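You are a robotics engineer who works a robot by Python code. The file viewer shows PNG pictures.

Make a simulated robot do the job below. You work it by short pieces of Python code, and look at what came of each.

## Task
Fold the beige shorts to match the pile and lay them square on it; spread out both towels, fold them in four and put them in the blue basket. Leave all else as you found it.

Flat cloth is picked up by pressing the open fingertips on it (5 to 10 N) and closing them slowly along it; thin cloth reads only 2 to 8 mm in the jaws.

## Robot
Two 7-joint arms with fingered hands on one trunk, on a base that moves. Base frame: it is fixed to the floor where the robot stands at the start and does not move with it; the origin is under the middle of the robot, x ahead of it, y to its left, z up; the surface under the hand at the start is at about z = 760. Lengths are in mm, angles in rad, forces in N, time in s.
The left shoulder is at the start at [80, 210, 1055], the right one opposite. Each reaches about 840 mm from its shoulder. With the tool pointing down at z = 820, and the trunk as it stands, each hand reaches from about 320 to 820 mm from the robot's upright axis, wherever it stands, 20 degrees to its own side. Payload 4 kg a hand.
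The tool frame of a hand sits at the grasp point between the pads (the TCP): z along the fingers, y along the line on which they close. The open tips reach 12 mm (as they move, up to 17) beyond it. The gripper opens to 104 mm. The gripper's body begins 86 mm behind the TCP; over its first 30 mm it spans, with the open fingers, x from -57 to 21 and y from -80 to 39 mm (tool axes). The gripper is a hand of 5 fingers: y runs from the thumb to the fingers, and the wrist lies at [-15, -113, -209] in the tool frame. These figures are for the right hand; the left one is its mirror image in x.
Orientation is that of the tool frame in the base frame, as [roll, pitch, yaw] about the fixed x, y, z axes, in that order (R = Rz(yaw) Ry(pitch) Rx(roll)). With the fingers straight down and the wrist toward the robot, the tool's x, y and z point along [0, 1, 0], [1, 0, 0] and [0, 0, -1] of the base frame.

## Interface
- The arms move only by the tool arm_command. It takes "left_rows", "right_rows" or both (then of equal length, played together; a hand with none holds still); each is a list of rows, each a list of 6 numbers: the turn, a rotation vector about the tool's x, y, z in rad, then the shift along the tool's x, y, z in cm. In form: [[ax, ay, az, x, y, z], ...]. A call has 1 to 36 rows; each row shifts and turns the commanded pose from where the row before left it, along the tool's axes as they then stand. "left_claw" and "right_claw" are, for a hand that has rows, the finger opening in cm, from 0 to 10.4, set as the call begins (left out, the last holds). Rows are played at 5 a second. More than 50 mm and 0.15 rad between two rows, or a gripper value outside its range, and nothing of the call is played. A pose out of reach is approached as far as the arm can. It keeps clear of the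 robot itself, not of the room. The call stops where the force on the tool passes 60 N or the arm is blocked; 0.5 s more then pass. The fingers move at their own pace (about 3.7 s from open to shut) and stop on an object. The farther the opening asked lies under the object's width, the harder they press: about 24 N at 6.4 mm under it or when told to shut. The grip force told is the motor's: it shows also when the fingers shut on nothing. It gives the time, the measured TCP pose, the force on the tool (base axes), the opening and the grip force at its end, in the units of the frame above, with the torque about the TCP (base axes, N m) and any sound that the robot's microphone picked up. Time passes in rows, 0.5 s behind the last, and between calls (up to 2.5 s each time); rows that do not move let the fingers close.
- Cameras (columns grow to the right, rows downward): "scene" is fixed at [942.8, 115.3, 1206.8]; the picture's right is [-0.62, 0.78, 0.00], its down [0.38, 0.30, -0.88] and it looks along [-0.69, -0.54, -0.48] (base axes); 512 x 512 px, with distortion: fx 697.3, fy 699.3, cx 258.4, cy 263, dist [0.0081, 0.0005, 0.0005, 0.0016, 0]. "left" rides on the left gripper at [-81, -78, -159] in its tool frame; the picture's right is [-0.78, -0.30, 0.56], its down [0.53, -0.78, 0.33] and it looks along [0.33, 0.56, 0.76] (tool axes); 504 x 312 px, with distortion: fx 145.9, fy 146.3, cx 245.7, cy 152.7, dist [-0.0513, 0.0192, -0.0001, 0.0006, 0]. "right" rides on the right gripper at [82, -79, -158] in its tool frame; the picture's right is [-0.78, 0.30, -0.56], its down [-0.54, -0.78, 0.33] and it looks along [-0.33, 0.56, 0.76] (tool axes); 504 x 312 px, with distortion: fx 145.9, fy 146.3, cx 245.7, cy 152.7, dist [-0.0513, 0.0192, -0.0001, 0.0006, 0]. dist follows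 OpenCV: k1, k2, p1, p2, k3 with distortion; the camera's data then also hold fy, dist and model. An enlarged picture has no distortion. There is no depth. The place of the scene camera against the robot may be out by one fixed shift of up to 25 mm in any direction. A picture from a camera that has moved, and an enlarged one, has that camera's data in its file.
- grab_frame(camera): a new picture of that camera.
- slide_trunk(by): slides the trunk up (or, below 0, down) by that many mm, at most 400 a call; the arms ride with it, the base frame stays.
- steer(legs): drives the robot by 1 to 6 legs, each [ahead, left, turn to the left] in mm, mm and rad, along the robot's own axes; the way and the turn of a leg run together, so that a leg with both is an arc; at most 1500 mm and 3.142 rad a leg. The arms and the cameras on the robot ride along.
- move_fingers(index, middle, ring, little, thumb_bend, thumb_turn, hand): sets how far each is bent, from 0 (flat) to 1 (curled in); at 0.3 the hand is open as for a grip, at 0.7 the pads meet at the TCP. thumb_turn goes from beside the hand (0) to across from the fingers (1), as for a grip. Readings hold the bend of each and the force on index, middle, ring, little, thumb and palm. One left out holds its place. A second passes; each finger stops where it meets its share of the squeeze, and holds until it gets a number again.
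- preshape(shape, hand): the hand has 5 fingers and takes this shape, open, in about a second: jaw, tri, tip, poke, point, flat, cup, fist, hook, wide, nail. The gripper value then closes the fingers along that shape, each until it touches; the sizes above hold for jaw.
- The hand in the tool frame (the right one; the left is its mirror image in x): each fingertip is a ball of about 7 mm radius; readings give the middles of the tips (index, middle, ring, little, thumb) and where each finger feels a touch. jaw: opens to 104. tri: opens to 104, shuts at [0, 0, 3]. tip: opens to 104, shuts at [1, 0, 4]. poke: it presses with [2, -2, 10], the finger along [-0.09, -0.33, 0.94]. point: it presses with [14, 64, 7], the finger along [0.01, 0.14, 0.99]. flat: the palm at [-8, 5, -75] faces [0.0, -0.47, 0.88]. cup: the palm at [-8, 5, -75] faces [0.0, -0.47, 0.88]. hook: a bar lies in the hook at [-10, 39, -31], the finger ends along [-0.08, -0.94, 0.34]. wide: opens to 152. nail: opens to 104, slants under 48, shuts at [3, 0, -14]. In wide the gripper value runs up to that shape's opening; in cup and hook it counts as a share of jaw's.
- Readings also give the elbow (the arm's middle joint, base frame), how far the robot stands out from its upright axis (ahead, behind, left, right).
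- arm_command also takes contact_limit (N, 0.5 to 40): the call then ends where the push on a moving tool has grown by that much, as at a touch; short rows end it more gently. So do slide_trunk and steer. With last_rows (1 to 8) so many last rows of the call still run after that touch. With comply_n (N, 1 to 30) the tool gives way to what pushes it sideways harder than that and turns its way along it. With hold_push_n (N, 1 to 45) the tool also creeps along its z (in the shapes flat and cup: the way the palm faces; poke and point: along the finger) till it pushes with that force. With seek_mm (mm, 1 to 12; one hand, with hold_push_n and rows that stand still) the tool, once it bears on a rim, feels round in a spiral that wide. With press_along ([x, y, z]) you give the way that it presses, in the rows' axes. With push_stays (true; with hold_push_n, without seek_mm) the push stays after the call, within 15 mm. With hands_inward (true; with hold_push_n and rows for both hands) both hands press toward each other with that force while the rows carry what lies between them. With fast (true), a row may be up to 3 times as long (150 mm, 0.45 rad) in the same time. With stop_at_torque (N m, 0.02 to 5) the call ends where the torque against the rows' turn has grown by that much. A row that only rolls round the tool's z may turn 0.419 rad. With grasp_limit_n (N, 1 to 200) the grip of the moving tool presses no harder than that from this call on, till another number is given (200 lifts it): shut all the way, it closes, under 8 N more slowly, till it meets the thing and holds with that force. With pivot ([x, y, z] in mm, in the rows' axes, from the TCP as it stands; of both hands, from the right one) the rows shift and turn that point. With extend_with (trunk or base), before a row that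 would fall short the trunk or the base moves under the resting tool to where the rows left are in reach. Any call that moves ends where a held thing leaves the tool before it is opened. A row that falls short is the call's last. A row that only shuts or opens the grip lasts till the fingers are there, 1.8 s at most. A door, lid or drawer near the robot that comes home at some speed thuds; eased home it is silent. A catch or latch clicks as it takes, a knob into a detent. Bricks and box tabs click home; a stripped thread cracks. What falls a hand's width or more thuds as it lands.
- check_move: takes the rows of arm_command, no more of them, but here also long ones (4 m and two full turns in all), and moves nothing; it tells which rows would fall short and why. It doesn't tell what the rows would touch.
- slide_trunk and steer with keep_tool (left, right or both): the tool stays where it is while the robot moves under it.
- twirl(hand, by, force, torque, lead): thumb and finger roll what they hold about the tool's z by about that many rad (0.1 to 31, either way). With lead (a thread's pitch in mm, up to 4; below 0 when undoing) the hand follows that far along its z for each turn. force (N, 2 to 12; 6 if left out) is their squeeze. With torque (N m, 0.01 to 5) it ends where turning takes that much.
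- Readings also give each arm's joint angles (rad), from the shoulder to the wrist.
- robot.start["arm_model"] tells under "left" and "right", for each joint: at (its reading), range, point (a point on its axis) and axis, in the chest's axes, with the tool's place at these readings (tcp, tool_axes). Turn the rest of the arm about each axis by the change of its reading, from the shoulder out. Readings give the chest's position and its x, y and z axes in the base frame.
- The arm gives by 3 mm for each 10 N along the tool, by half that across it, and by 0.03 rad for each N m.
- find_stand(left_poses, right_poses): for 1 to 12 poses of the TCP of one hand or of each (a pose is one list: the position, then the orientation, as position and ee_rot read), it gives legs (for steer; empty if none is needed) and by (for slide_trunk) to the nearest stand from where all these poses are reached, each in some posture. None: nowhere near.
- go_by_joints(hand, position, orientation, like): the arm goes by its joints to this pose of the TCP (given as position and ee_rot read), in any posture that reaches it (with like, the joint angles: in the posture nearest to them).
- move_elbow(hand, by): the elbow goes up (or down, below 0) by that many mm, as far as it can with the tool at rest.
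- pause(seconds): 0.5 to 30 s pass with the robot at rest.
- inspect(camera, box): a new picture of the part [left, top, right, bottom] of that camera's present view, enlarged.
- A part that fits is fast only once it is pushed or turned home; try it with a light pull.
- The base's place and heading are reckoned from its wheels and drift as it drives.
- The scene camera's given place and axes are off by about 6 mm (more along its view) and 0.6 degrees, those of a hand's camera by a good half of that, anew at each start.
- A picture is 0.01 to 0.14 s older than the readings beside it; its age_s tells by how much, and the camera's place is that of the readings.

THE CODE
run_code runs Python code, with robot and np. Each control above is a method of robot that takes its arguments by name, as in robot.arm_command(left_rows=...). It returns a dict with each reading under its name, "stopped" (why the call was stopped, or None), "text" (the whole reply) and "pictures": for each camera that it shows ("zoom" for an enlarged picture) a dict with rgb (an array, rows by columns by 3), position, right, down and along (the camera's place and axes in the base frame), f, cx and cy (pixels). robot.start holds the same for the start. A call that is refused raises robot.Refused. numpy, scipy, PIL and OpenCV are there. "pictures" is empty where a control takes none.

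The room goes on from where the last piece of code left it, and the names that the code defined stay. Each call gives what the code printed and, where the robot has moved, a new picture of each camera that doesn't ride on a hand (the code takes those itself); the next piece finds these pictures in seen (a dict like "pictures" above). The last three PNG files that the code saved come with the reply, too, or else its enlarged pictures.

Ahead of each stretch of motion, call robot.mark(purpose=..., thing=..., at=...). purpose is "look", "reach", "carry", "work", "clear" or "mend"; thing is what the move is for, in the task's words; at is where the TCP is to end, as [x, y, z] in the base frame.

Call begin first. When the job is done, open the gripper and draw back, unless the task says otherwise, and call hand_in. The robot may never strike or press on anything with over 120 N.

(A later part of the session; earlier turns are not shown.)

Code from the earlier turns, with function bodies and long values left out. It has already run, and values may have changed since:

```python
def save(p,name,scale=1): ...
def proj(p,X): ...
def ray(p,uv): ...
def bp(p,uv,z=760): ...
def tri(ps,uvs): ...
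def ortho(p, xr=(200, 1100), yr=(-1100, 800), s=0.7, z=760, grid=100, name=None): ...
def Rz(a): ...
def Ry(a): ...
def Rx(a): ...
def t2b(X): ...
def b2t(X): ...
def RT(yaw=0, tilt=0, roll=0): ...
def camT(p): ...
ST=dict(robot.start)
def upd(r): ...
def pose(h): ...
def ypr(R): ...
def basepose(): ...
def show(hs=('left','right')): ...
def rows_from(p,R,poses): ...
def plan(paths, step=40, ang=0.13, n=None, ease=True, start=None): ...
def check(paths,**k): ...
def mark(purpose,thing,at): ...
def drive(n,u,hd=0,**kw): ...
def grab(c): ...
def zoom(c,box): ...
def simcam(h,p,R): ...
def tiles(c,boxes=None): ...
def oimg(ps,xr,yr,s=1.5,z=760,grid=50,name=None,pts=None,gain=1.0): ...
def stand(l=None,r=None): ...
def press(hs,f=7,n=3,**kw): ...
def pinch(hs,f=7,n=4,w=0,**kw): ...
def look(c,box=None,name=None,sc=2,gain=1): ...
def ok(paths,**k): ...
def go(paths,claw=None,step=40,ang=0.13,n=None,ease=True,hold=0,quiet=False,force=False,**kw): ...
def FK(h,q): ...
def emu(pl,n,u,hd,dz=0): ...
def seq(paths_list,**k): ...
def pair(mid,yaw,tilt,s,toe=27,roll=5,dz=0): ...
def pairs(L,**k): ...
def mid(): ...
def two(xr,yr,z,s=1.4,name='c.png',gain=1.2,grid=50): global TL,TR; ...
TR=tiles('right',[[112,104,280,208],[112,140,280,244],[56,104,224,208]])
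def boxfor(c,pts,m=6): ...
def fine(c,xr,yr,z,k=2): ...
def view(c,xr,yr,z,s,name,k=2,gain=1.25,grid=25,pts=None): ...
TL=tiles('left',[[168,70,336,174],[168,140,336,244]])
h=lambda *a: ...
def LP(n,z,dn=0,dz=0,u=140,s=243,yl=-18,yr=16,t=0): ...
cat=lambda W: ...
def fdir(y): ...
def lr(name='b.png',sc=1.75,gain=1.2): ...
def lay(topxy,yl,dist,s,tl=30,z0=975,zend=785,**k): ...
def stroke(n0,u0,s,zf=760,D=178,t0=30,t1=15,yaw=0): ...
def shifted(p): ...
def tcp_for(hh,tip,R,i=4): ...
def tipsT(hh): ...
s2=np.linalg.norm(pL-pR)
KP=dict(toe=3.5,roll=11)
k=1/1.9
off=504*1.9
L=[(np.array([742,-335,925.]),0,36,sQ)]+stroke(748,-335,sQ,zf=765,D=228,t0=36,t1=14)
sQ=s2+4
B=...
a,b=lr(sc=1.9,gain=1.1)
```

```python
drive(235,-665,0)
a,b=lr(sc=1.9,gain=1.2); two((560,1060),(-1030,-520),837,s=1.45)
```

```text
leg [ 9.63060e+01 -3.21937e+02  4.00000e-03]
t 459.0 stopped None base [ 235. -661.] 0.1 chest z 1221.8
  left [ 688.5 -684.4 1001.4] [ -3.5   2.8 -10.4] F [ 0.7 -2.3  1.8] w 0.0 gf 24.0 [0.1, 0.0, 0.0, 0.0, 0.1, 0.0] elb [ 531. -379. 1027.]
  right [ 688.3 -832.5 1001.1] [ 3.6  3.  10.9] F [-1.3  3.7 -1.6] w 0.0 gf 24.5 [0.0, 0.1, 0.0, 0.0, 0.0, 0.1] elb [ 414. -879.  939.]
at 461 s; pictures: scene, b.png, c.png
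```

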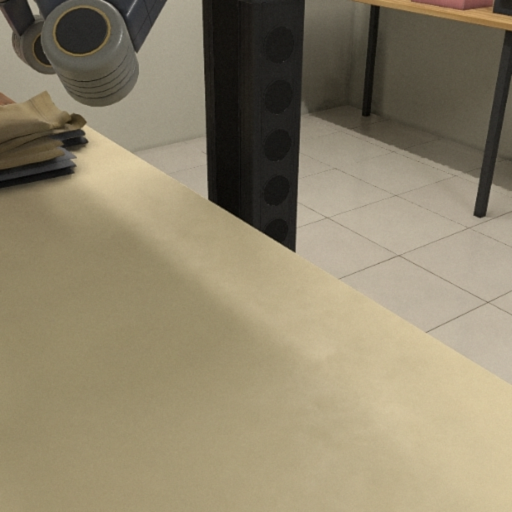

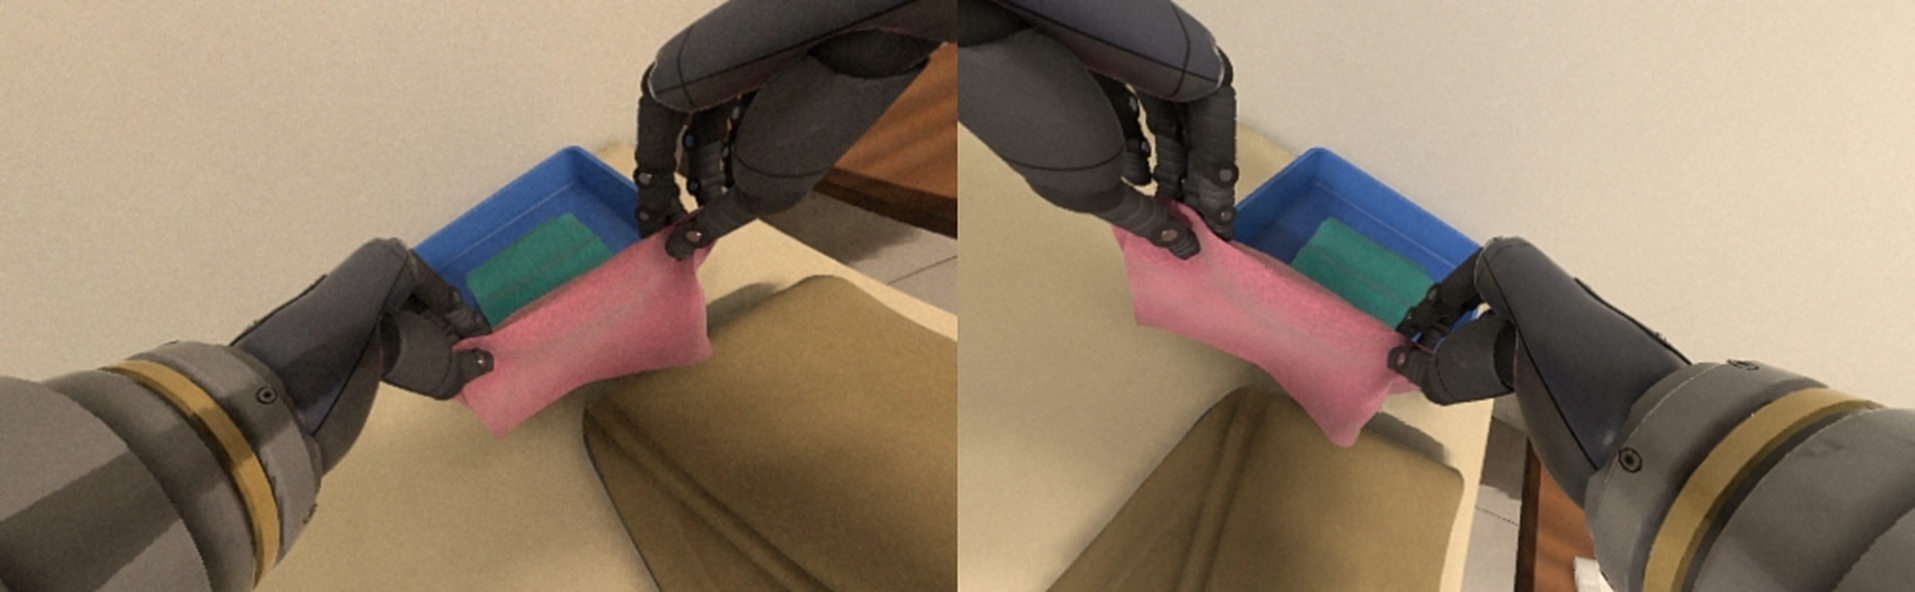

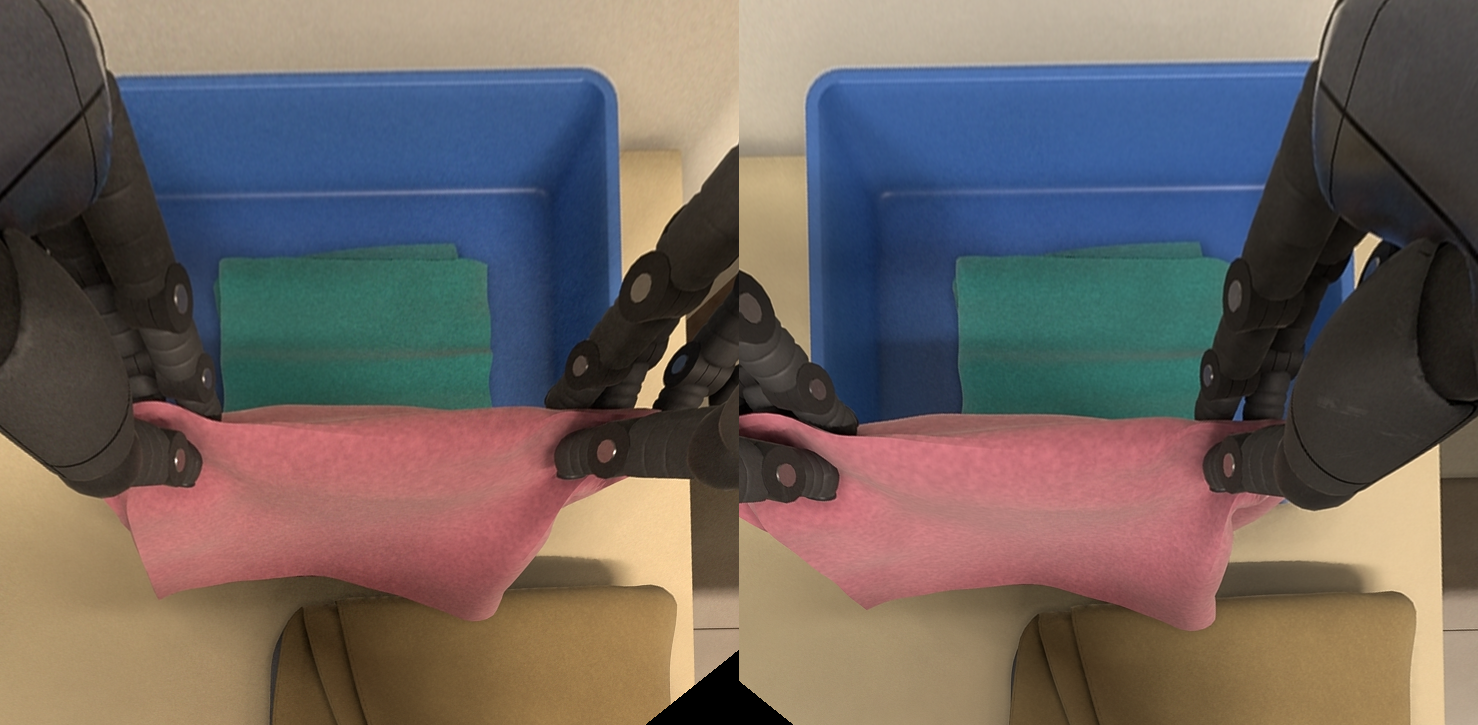

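```python
uB=-769
L1=[(np.array([696,-763,968.]),0.5,0,sQ),(np.array([706,uB,936.]),0.5,-3,sQ),(np.array([746,uB,910.]),0.5,-5,sQ),(np.array([802,uB,877.]),0.5,-7,sQ)]
L2=[(np.array([860,uB,843.]),0.5,-8,sQ),(np.array([912,uB,819.]),0.5,-8,sQ)]
B1=pairs(L1,**KP); B2=pairs(L2,**KP); print(seq([B1,B2]))
mark('carry','pink towel',L2[-1][0])
go(B1,step=18)
a,b=lr(sc=1.9,gain=1.3)
```

```text
every row is in reach 
t 463.5 stopped None base [ 235. -662.] 0.1 chest z 1221.2
  left [ 801.1 -694.   877.9] [ -3.   -6.7 -11.4] F [ 2.5 -2.5 -0.2] w 0.0 gf 23.9 [0.1, 0.1, 0.0, 0.0, 0.0, 0.0] elb [ 535. -400. 1024.]
  right [ 802.4 -842.6  877.2] [ 4.1 -6.9 11.4] F [-1.9  3.2 -1.1] w 0.0 gf 24.4 [0.1, 0.0, 0.1, 0.1, 0.0, 0.0] elb [ 450. -883.  953.]
at 464 s; pictures: scene, b.png
```

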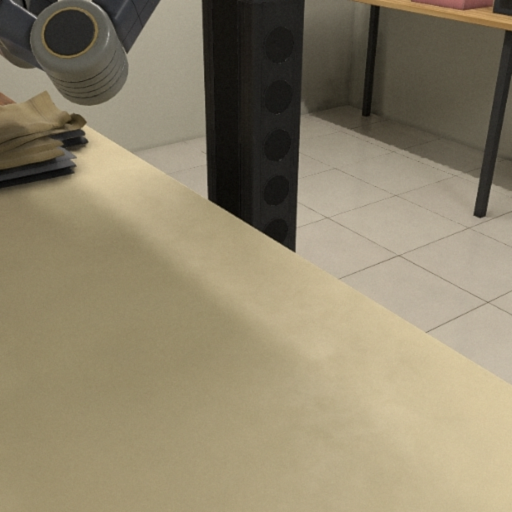

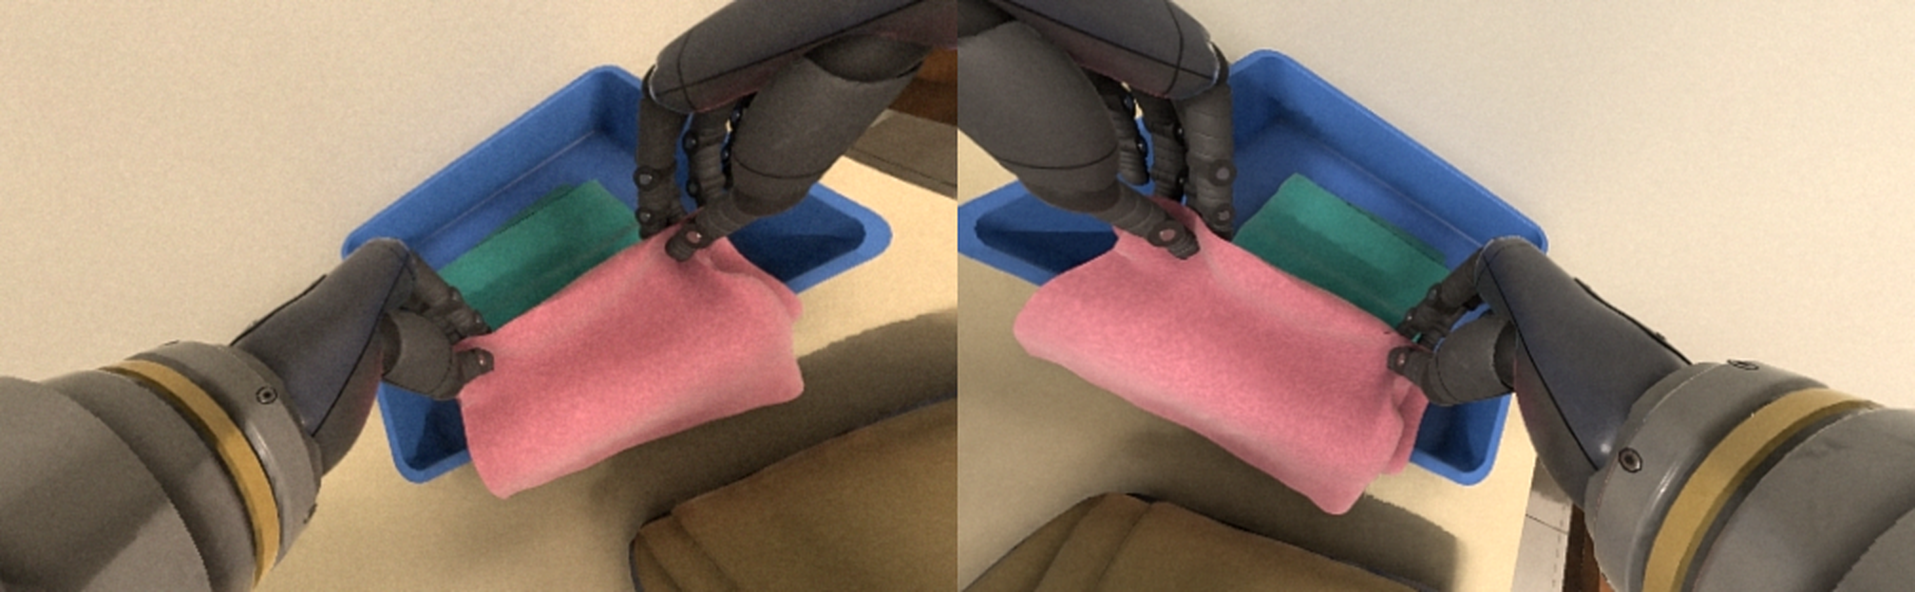

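```python
go(B2,step=15)
a,b=lr(sc=1.9,gain=1.3); two((700,1040),(-960,-570),808,s=1.9)
```

```text
t 467.7 stopped None base [ 235. -662.] 0.1 chest z 1222.3
  left [ 911.2 -694.9  818.6] [ -3.1  -8.  -11.6] F [ 0.2 -5.   0.8] w 0.0 gf 24.0 [0.0, 0.1, 0.0, 0.0, 0.0, 0.1] elb [ 575. -473. 1074.]
  right [ 912.4 -844.2  819.2] [ 4.1 -8.1 11.7] F [-2.1  2.6 -0.4] w 0.0 gf 24.5 [0.1, 0.0, 0.0, 0.0, 0.0, 0.0] elb [ 531. -886. 1014.]
at 468 s; pictures: scene, b.png, c.png
```

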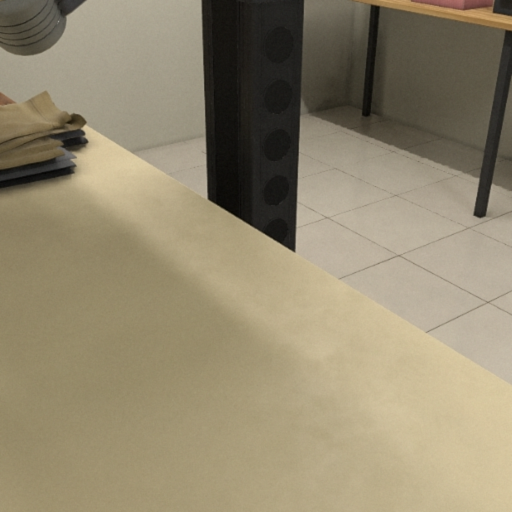

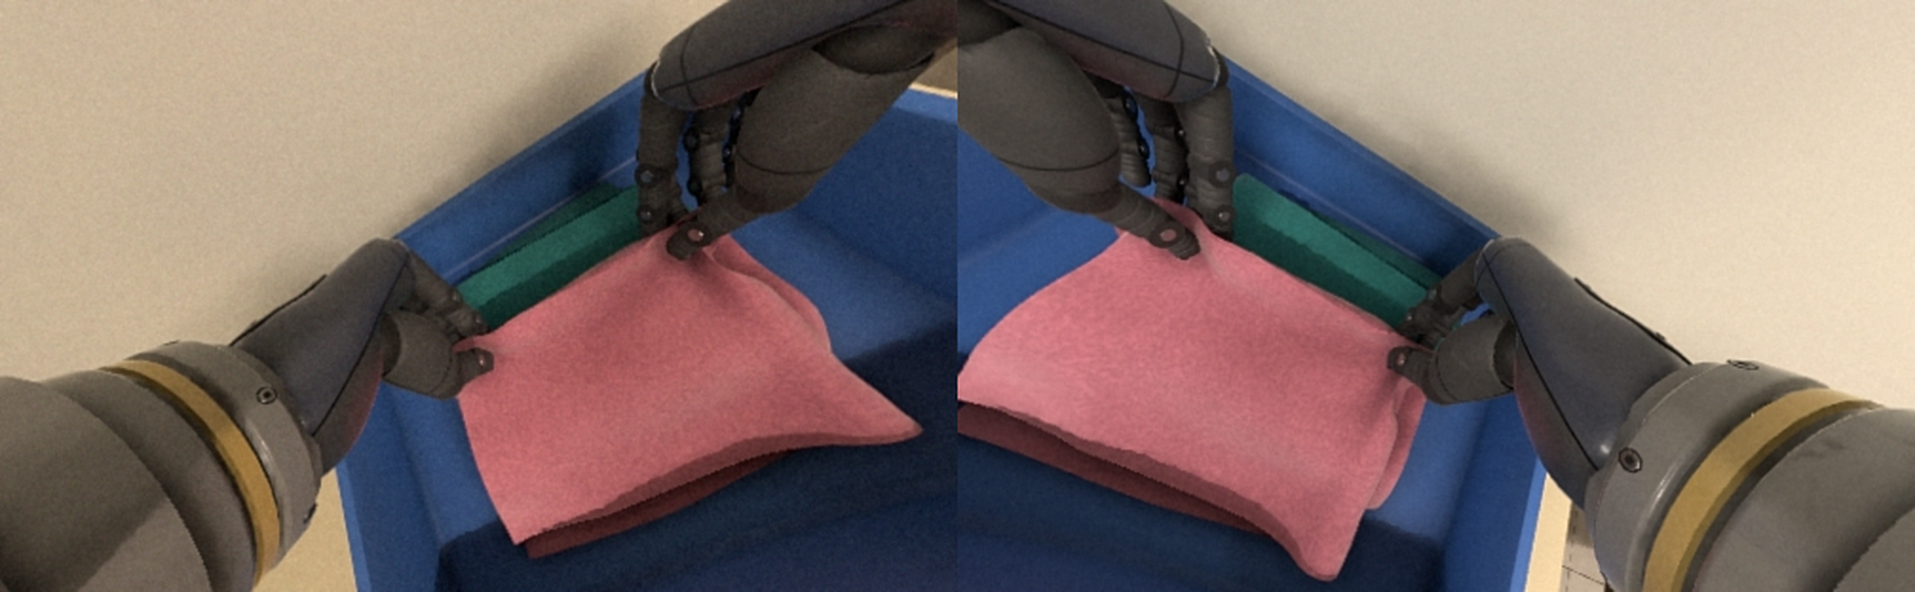

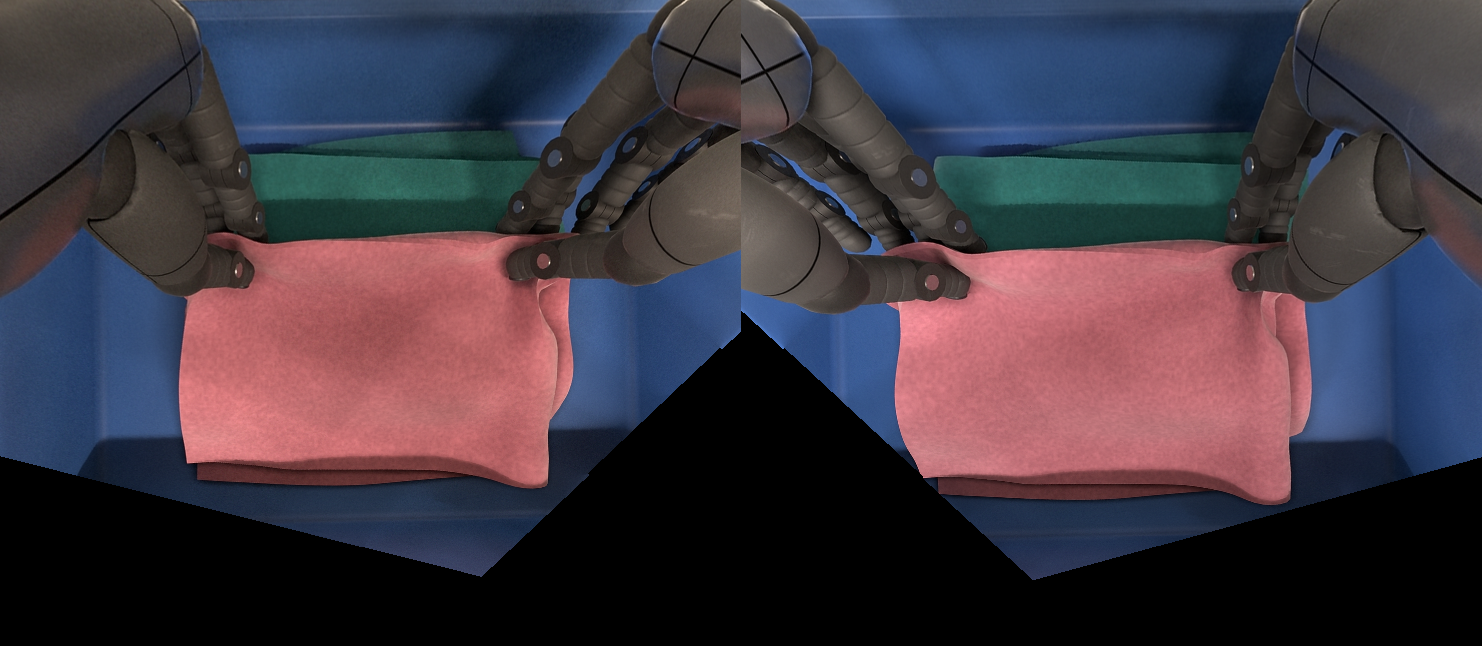

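```python
mark('clear','pink towel',[880,uB,950])
go(pairs([(np.array([918,uB,820.]),0.5,-9,sQ)],**KP),n=1,quiet=True)
go(pairs([(np.array([929,uB,825.]),0.5,-9,sQ)],**KP),claw={'left':4.0,'right':4.0},n=3,hold=2)
go(pairs([(np.array([935,uB,862.]),0.5,-6,sQ+4),(np.array([885,uB,950.]),0.5,0,sQ+70)],toe=3,roll=9),step=28)
a,b=lr(sc=1.9,gain=1.3); two((700,1040),(-960,-570),808,s=1.9)
```

```text
t 470.7 stopped None base [ 235. -662.] 0.1 chest z 1222.3
  left [ 926.4 -693.2  825.8] [ -3.   -9.2 -11.4] F [1.4 0.6 0.6] w 40.3 gf 0.1 [0.0, 0.1, 0.1, 0.0, 0.1, 0.0] elb [ 583. -494. 1094.]
  right [ 928.1 -843.   824.9] [ 4.1 -8.9 11.7] F [-1.4 -0.1  0.7] w 41.2 gf 0.1 [0.0, 0.0, 0.0, 0.1, 0.1, 0.0] elb [ 548. -885. 1034.]
t 473.2 stopped None base [ 235. -662.] 0.1 chest z 1221.1
  left [ 884.1 -659.6  949.2] [-2.5  0.  -9.3] F [1.8 0.7 0.7] w 40.3 gf 0.0 [0.0, 0.1, 0.1, 0.0, 0.0, 0.0] elb [ 570. -394. 1075.]
  right [ 886.  -877.8  950.8] [ 3.1 -0.1  8.9] F [-0.1  0.1  0. ] w 41.2 gf 0.1 [0.0, 0.0, 0.0, 0.0, 0.1, 0.0] elb [ 517. -897. 1001.]
at 473 s; pictures: scene, b.png, c.png
```

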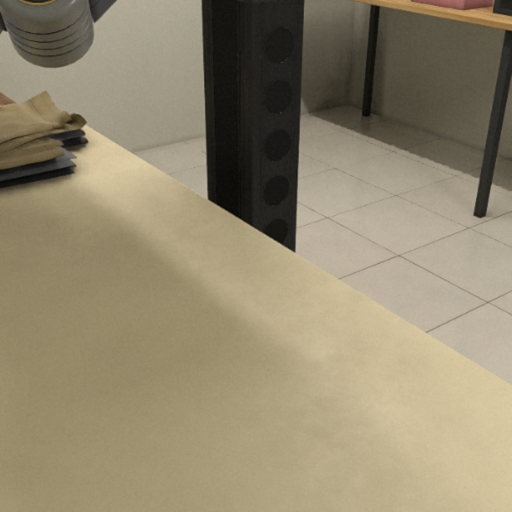

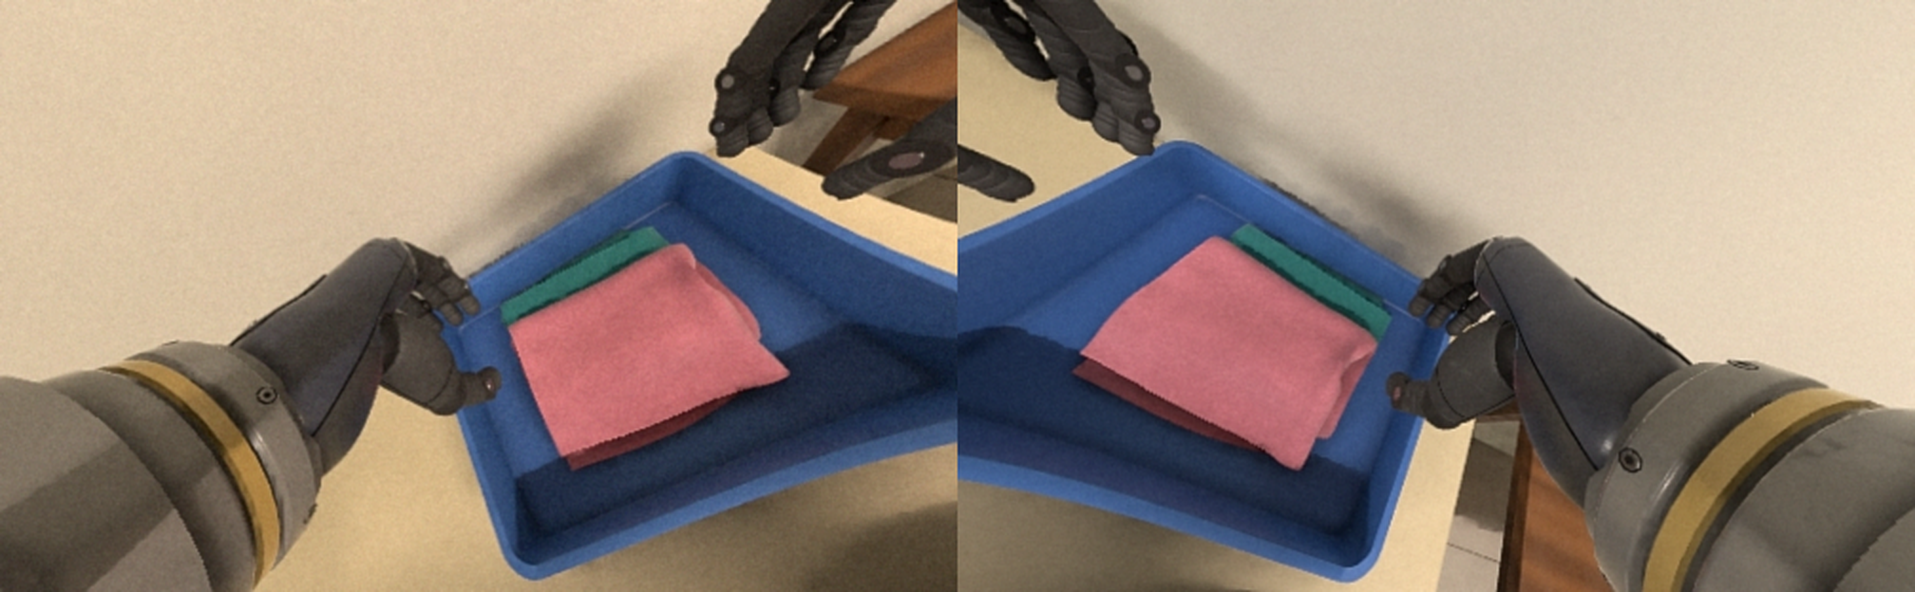

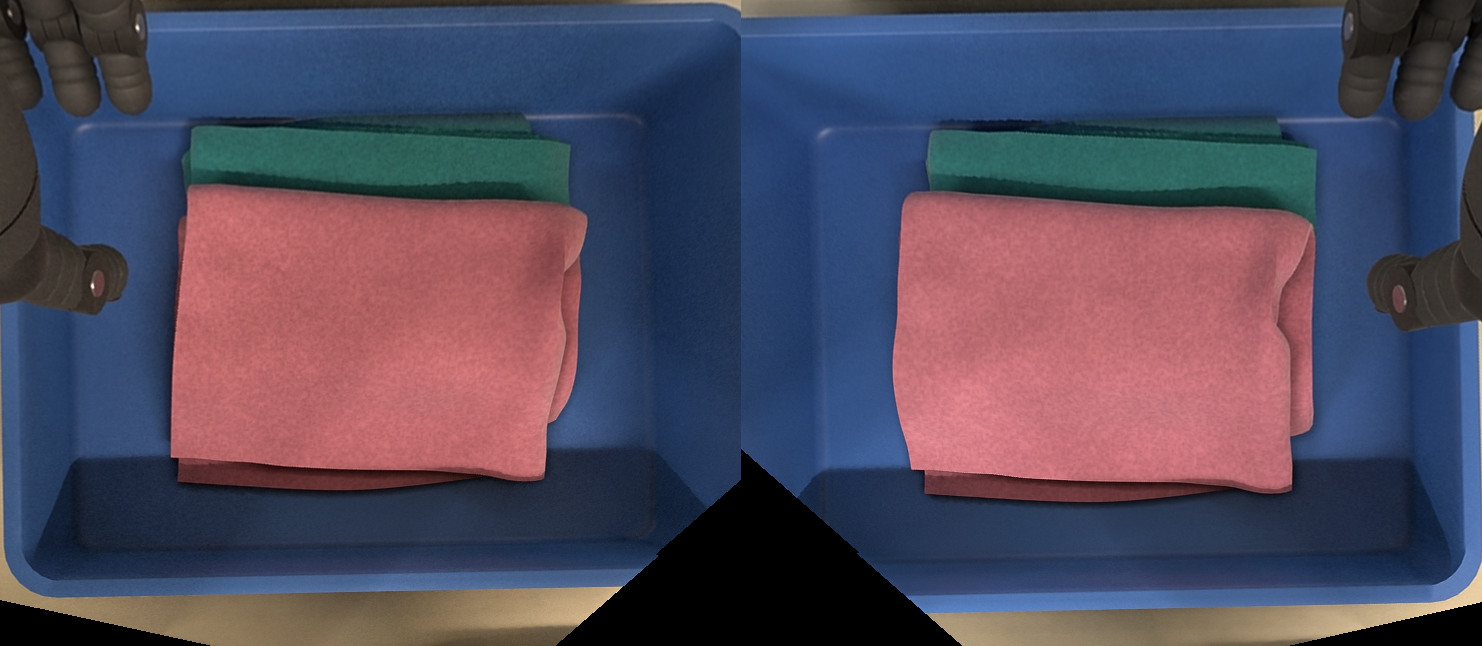

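```python
print(np.round(TL[0]['position']),np.round(TR[0]['position']))
def st(pl,pr,z=808,s=1.9,n1=1040,u1=-570,off=741):
    A=np.array([n1-pl[1]/s,u1-pl[0]/s,z]); B=np.array([n1-pr[1]/s,u1-(pr[0]-off)/s,z])
    return A,B
# reference: floor far-right corner highlight (z~766) gives the L/R offset
def solve(pl,pr,dB):
    A,B=st(pl,pr); oL=np.asarray(TL[0]['position']); oR=np.asarray(TR[0]['position']); best=None
    for z in np.arange(750,860,.5):
        a_=oL+(A-oL)*(oL[2]-z)/(oL[2]-A[2]); b_=oR+(B-oR)*(oR[2]-z)/(oR[2]-B[2]); e=abs((a_-b_)[1]-dB)
        if best is None or e<best[0]: best=(e,z,(a_+b_)/2,(a_-b_))
    return np.round(best[2]),np.round(best[3][:2],1)
for dB in (-7,):
  for nm,pl,pr in [('floor FR',(640,120),(1402,122)),('floor FL',(78,128),(820,132)),('teal FL',(192,127),(931,131)),('teal FR',(570,145),(1316,149)),('teal3 FR',(524,116),(1277,118)),('pink foldL',(189,187),(905,196)),('pink foldR',(586,215),(1312,226)),('pink top NL',(171,457),(911,469)),('pink 2 NL',(178,482),(925,494)),('pink top NR',(544,479),(1292,491))]:
    print(nm,*solve(pl,pr,dB))
q=look('right',boxfor('right',[[780,-820,790],[950,-900,800],[780,-900,780]],6),name='a.png',sc=2,gain=1.6)
q=look('left',boxfor('left',[[780,-640,790],[990,-650,800],[780,-720,780]],6),name='b.png',sc=2,gain=1.6)
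```

```text
[ 803. -711. 1118.] [ 805. -825. 1120.]
floor FR [1006. -937.  754.] [ 1.7 -7. ]
floor FL [ 983. -601.  787.] [ 2.4 -7.1]
teal FL [ 981. -665.  792.] [ 2.3 -6.9]
teal FR [ 976. -880.  781.] [ 2.5 -7.1]
teal3 FR [1000. -859.  770.] [ 1.5 -7.1]
pink foldL [ 933. -668.  823.] [ 4.4 -7.1]
pink foldR [ 923. -874.  810.] [ 5.7 -6.9]
pink top NL [ 796. -654.  790.] [ 6.7 -6.9]
pink 2 NL [ 781. -656.  780.] [ 7.  -6.9]
pink top NR [ 783. -867.  778.] [ 7. -7.]
at 473 s; pictures: a.png, b.png
```

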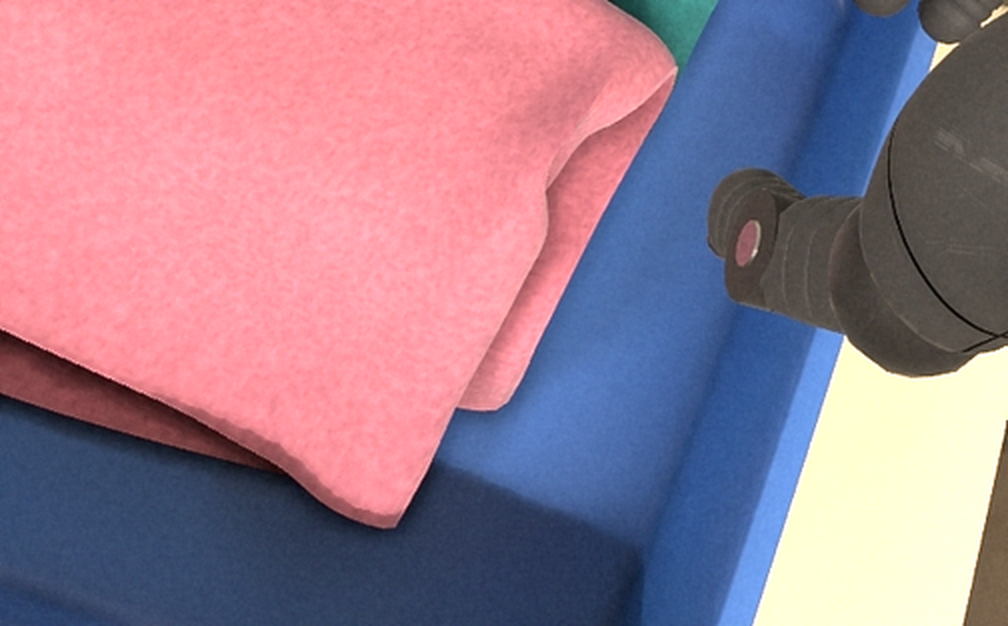

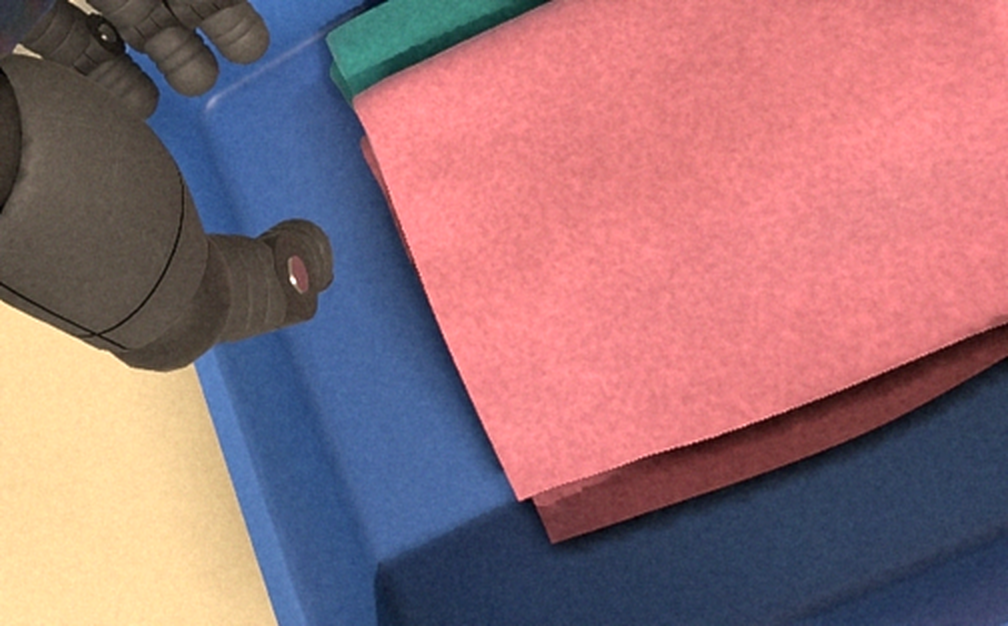

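```python
mark('clear','pink towel',[530,-769,950])
drive(-120,-662,0)
two((330,800),(-1080,-620),815,s=1.6,gain=1.4); q=look('scene',[0,75,120,195],name='a.png',sc=2,gain=1.5)
```

```text
leg [-3.55394e+02 -2.40000e-01 -1.00000e-03]
t 476.1 stopped None base [-124. -665.] -0.4 chest z 1221.1
  left [ 527.5 -658.4  949.3] [-2.6  0.  -9.3] F [-1.2 -0.8 -0.3] w 40.3 gf 0.1 [0.0, 0.0, 0.1, 0.0, 0.1, 0.1] elb [ 214. -393. 1075.]
  right [ 529.4 -877.1  950.5] [ 3.  -0.2  9. ] F [-0.6  1.2 -2.3] w 41.2 gf 0.0 [0.1, 0.1, 0.0, 0.1, 0.0, 0.0] elb [ 161. -896. 1001.]
at 476 s; pictures: scene, c.png, a.png
```

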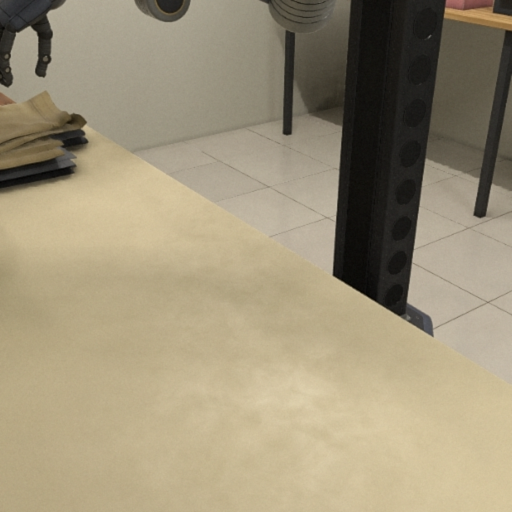

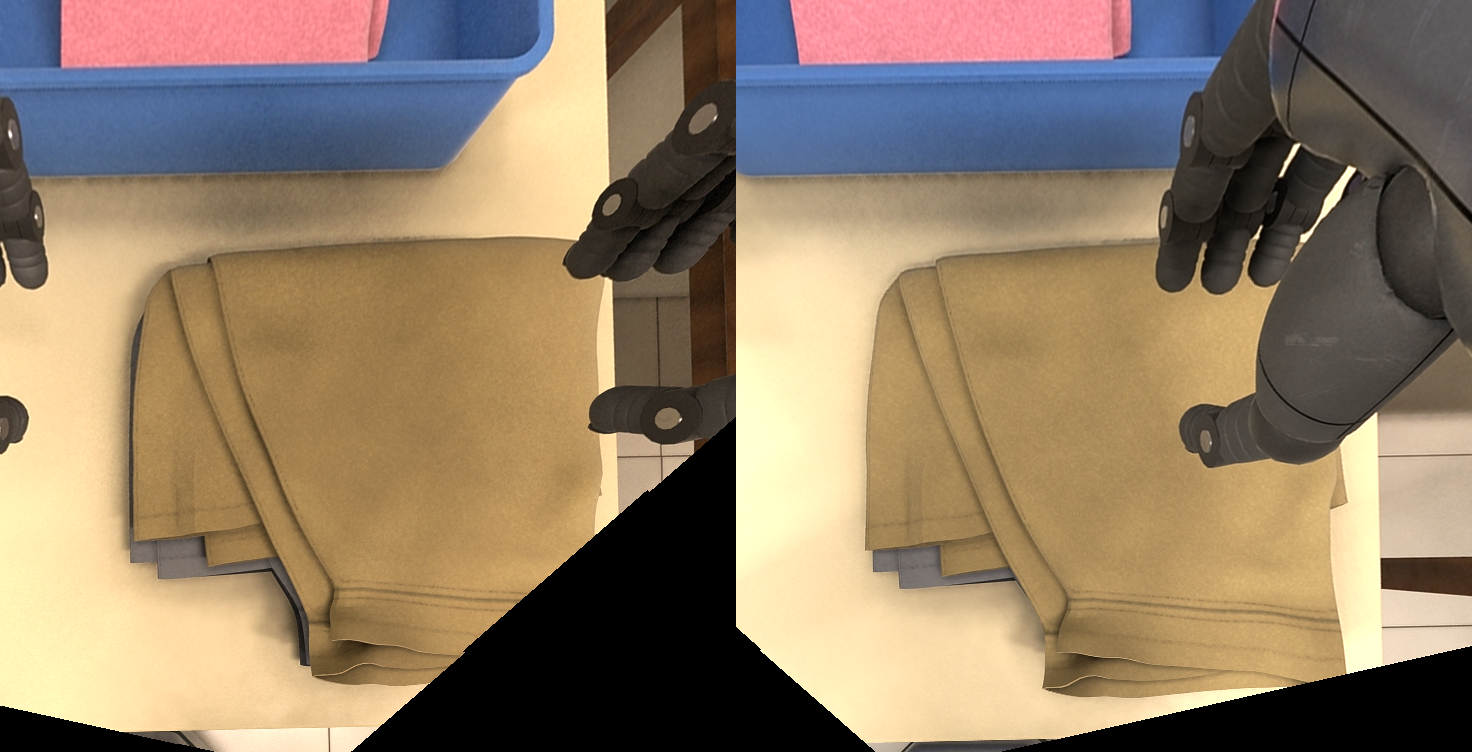

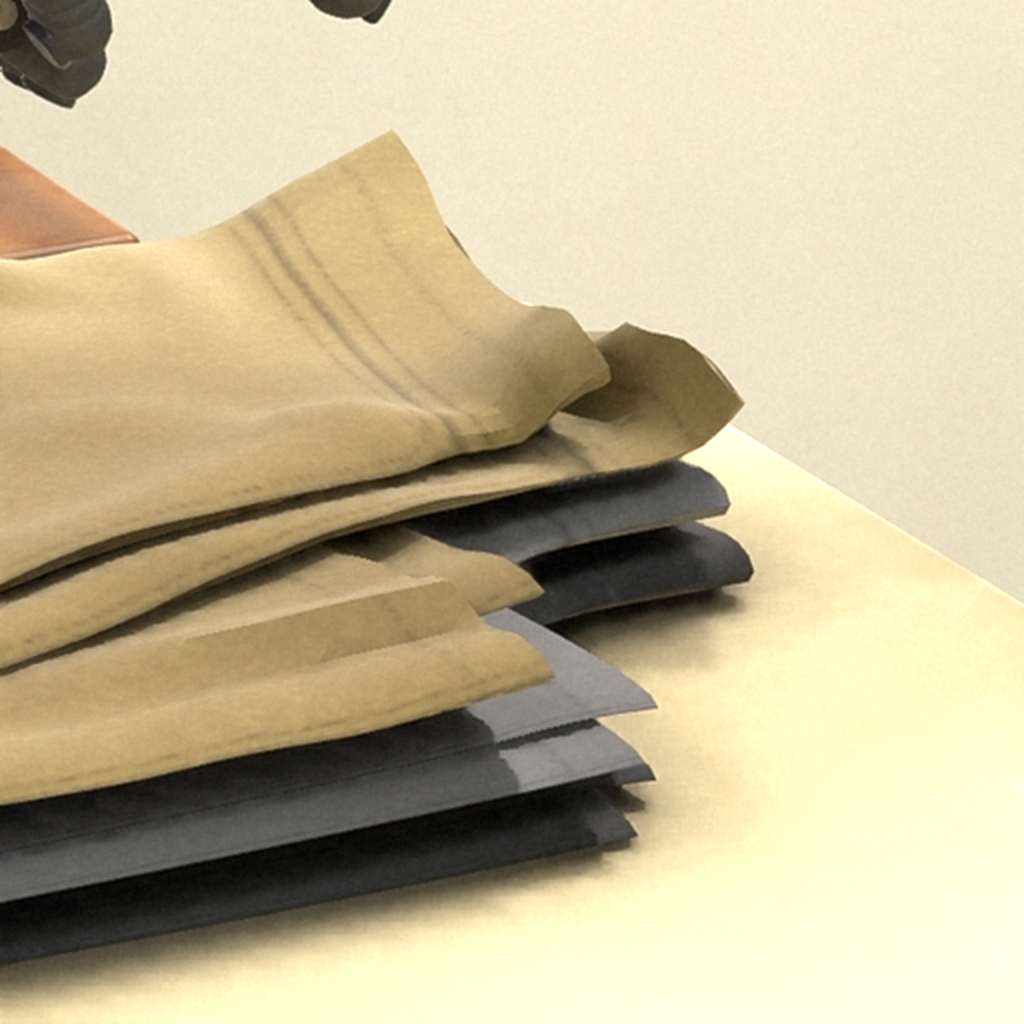

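```python
Rp=RT(0,2,0); tp=np.array([410,-963,822.])
P={'right':[(np.array([432,-945,895.]),RT(1,1,3)),(tp+[0,0,32],Rp)]}
print(ok(P))
mark('mend','beige shorts',tp)
go(P,claw={'right':2.2},step=32)
go({'right':[(tp,Rp)]},n=4,ease=False,contact_limit=6)
press(('right',),4,n=5)
q=look('scene',[0,50,130,180],name='b.png',sc=1.5,gain=1.5)
mark('clear','beige shorts',[470,-890,950])
p,_=pose('right')
go({'right':[(p+[0,0,45],Rp),(np.array([470,-890,950.]),RT(2,0,5))]},step=30)
q=look('scene',[0,75,120,195],name='a.png',sc=2,gain=1.5); two((330,800),(-1080,-620),815,s=1.6,gain=1.4)
```

```text
(True, 'every row is in reach\nright ')
t 477.9 stopped None base [-124. -665.] -0.4 chest z 1221.2
  right [ 410.2 -963.1  854.5] [ 0.  2. -0.] F [-2.3  0.1  0.9] w 20.2 gf 0.0 [0.0, 0.0, 0.0, 0.0, 0.0, 0.0] elb [  30. -892.  930.]
t 479.5 stopped None base [-124. -665.] -0.4 chest z 1221.1
  right [ 410.3 -963.3  821.7] [ 0.  2. -0.] F [-1.4  0.5 -2.4] w 20.2 gf 0.1 [0.0, 0.1, 0.0, 0.0, 0.1, 0.0] elb [  18. -889.  927.]
t 481.0 stopped None base [-124. -665.] -0.4 chest z 1221.2
  right [ 410.2 -963.1  810.4] [ 0.  2. -0.] F [-1.2 -0.5  0.4] w 20.4 gf 0.0 [0.0, 0.1, 0.0, 0.0, 0.1, 0.0] elb [  15. -888.  927.]
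t 483.8 stopped None base [-124. -665.] -0.4 chest z 1221.1
  right [ 470.5 -889.8  949.4] [2.1 0.2 4.9] F [-0.3  0.  -0.8] w 20.4 gf 0.0 [0.0, 0.0, 0.0, 0.0, 0.0, 0.1] elb [ 121. -894.  970.]
at 484 s; pictures: scene, b.png, a.png, c.png
```

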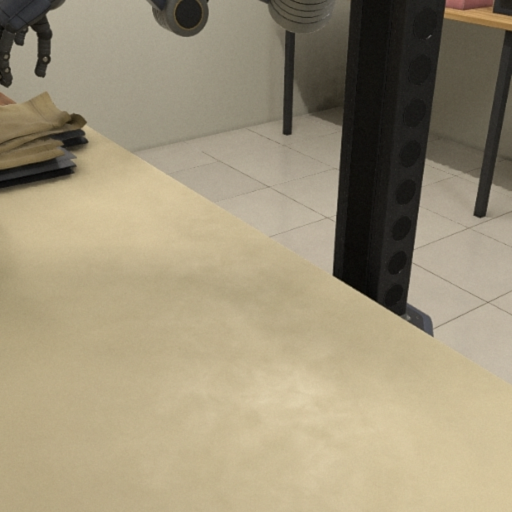

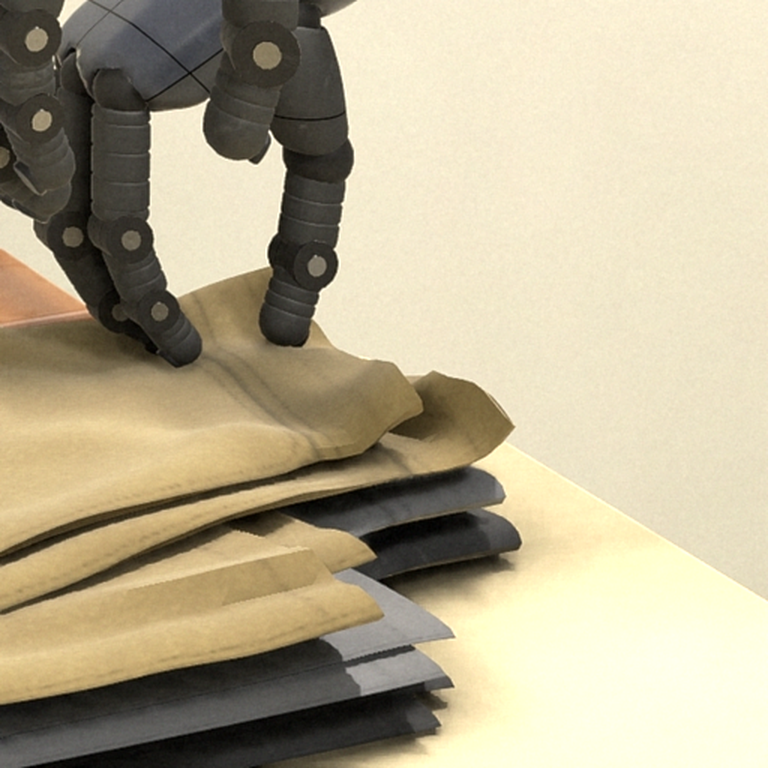

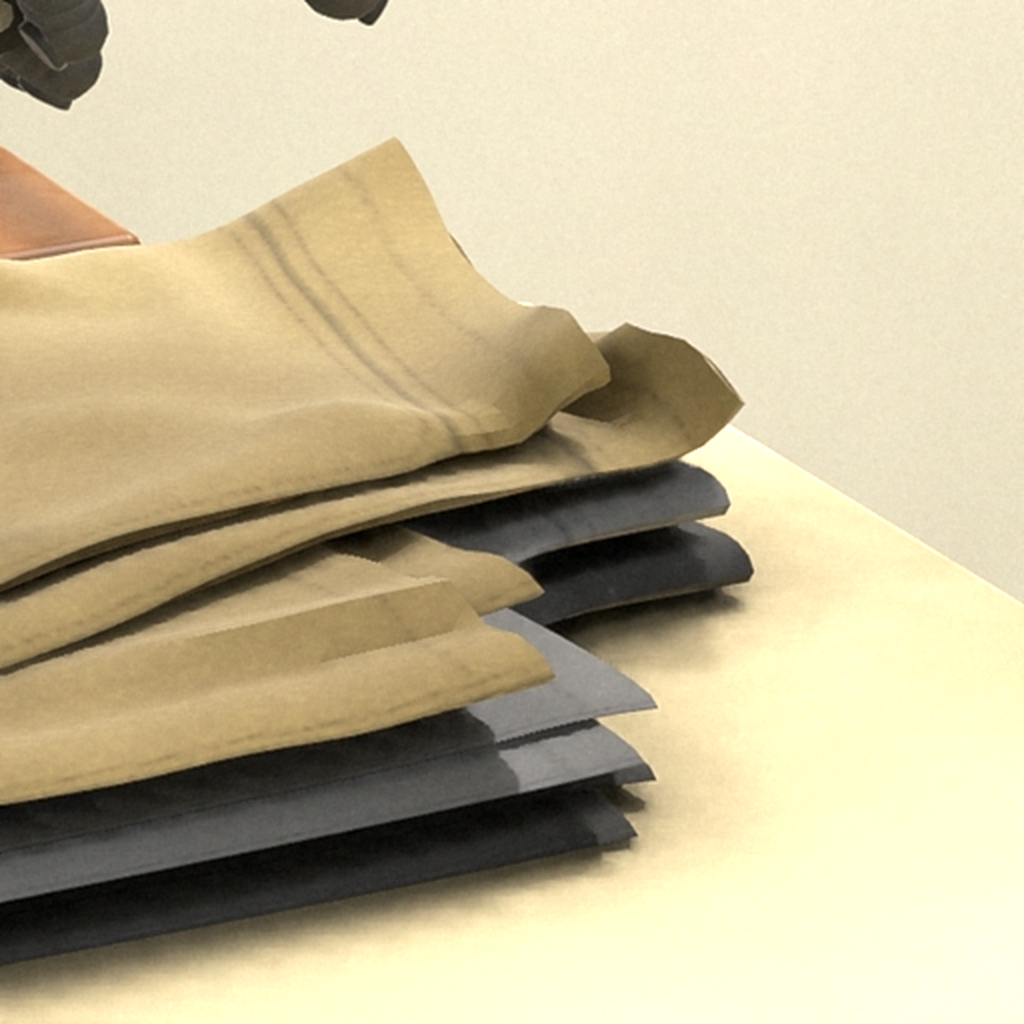

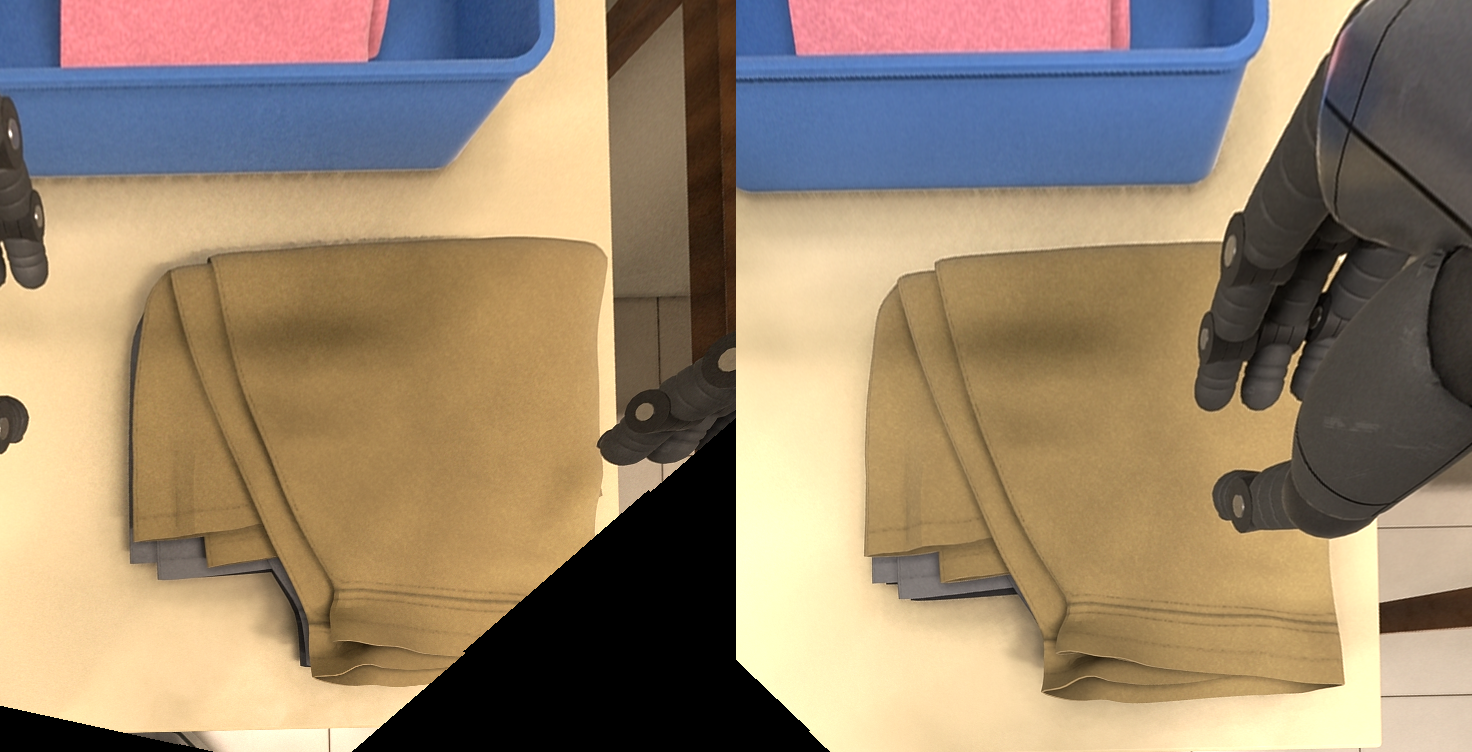

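```python
P={'left':[(np.array([320,-590,1000.]),RT(0,15,-3))],'right':[(np.array([320,-870,1000.]),RT(0,15,3))]}
mark('clear','beige shorts',[320,-730,1000])
go(P,claw={'left':8.0,'right':8.0},step=35)
a,b=lr(sc=1.9,gain=1.2)
q=look('right',boxfor('right',[[720,-570,837],[1020,-570,837],[1020,-950,837],[720,-950,760],[380,-1010,800],[380,-690,760]],6),name='a.png',sc=2,gain=1.3)
```

```text
t 486.3 stopped None base [-124. -665.] -0.4 chest z 1220.6
  left [ 319.7 -589.7  999.7] [-0.2 15.2 -3. ] F [ 2.4  0.4 -1.1] w 79.5 gf 0.0 [0.1, 0.0, 0.0, 0.0, 0.1, 0.0] elb [ 115. -317. 1003.]
  right [ 319.8 -870.1 1000.8] [ 0.1 14.8  3. ] F [-1.3  2.2 -1.1] w 81.8 gf 0.0 [0.0, 0.1, 0.0, 0.0, 0.0, 0.0] elb [  -9. -877.  922.]
at 486 s; pictures: scene, b.png, a.png
```

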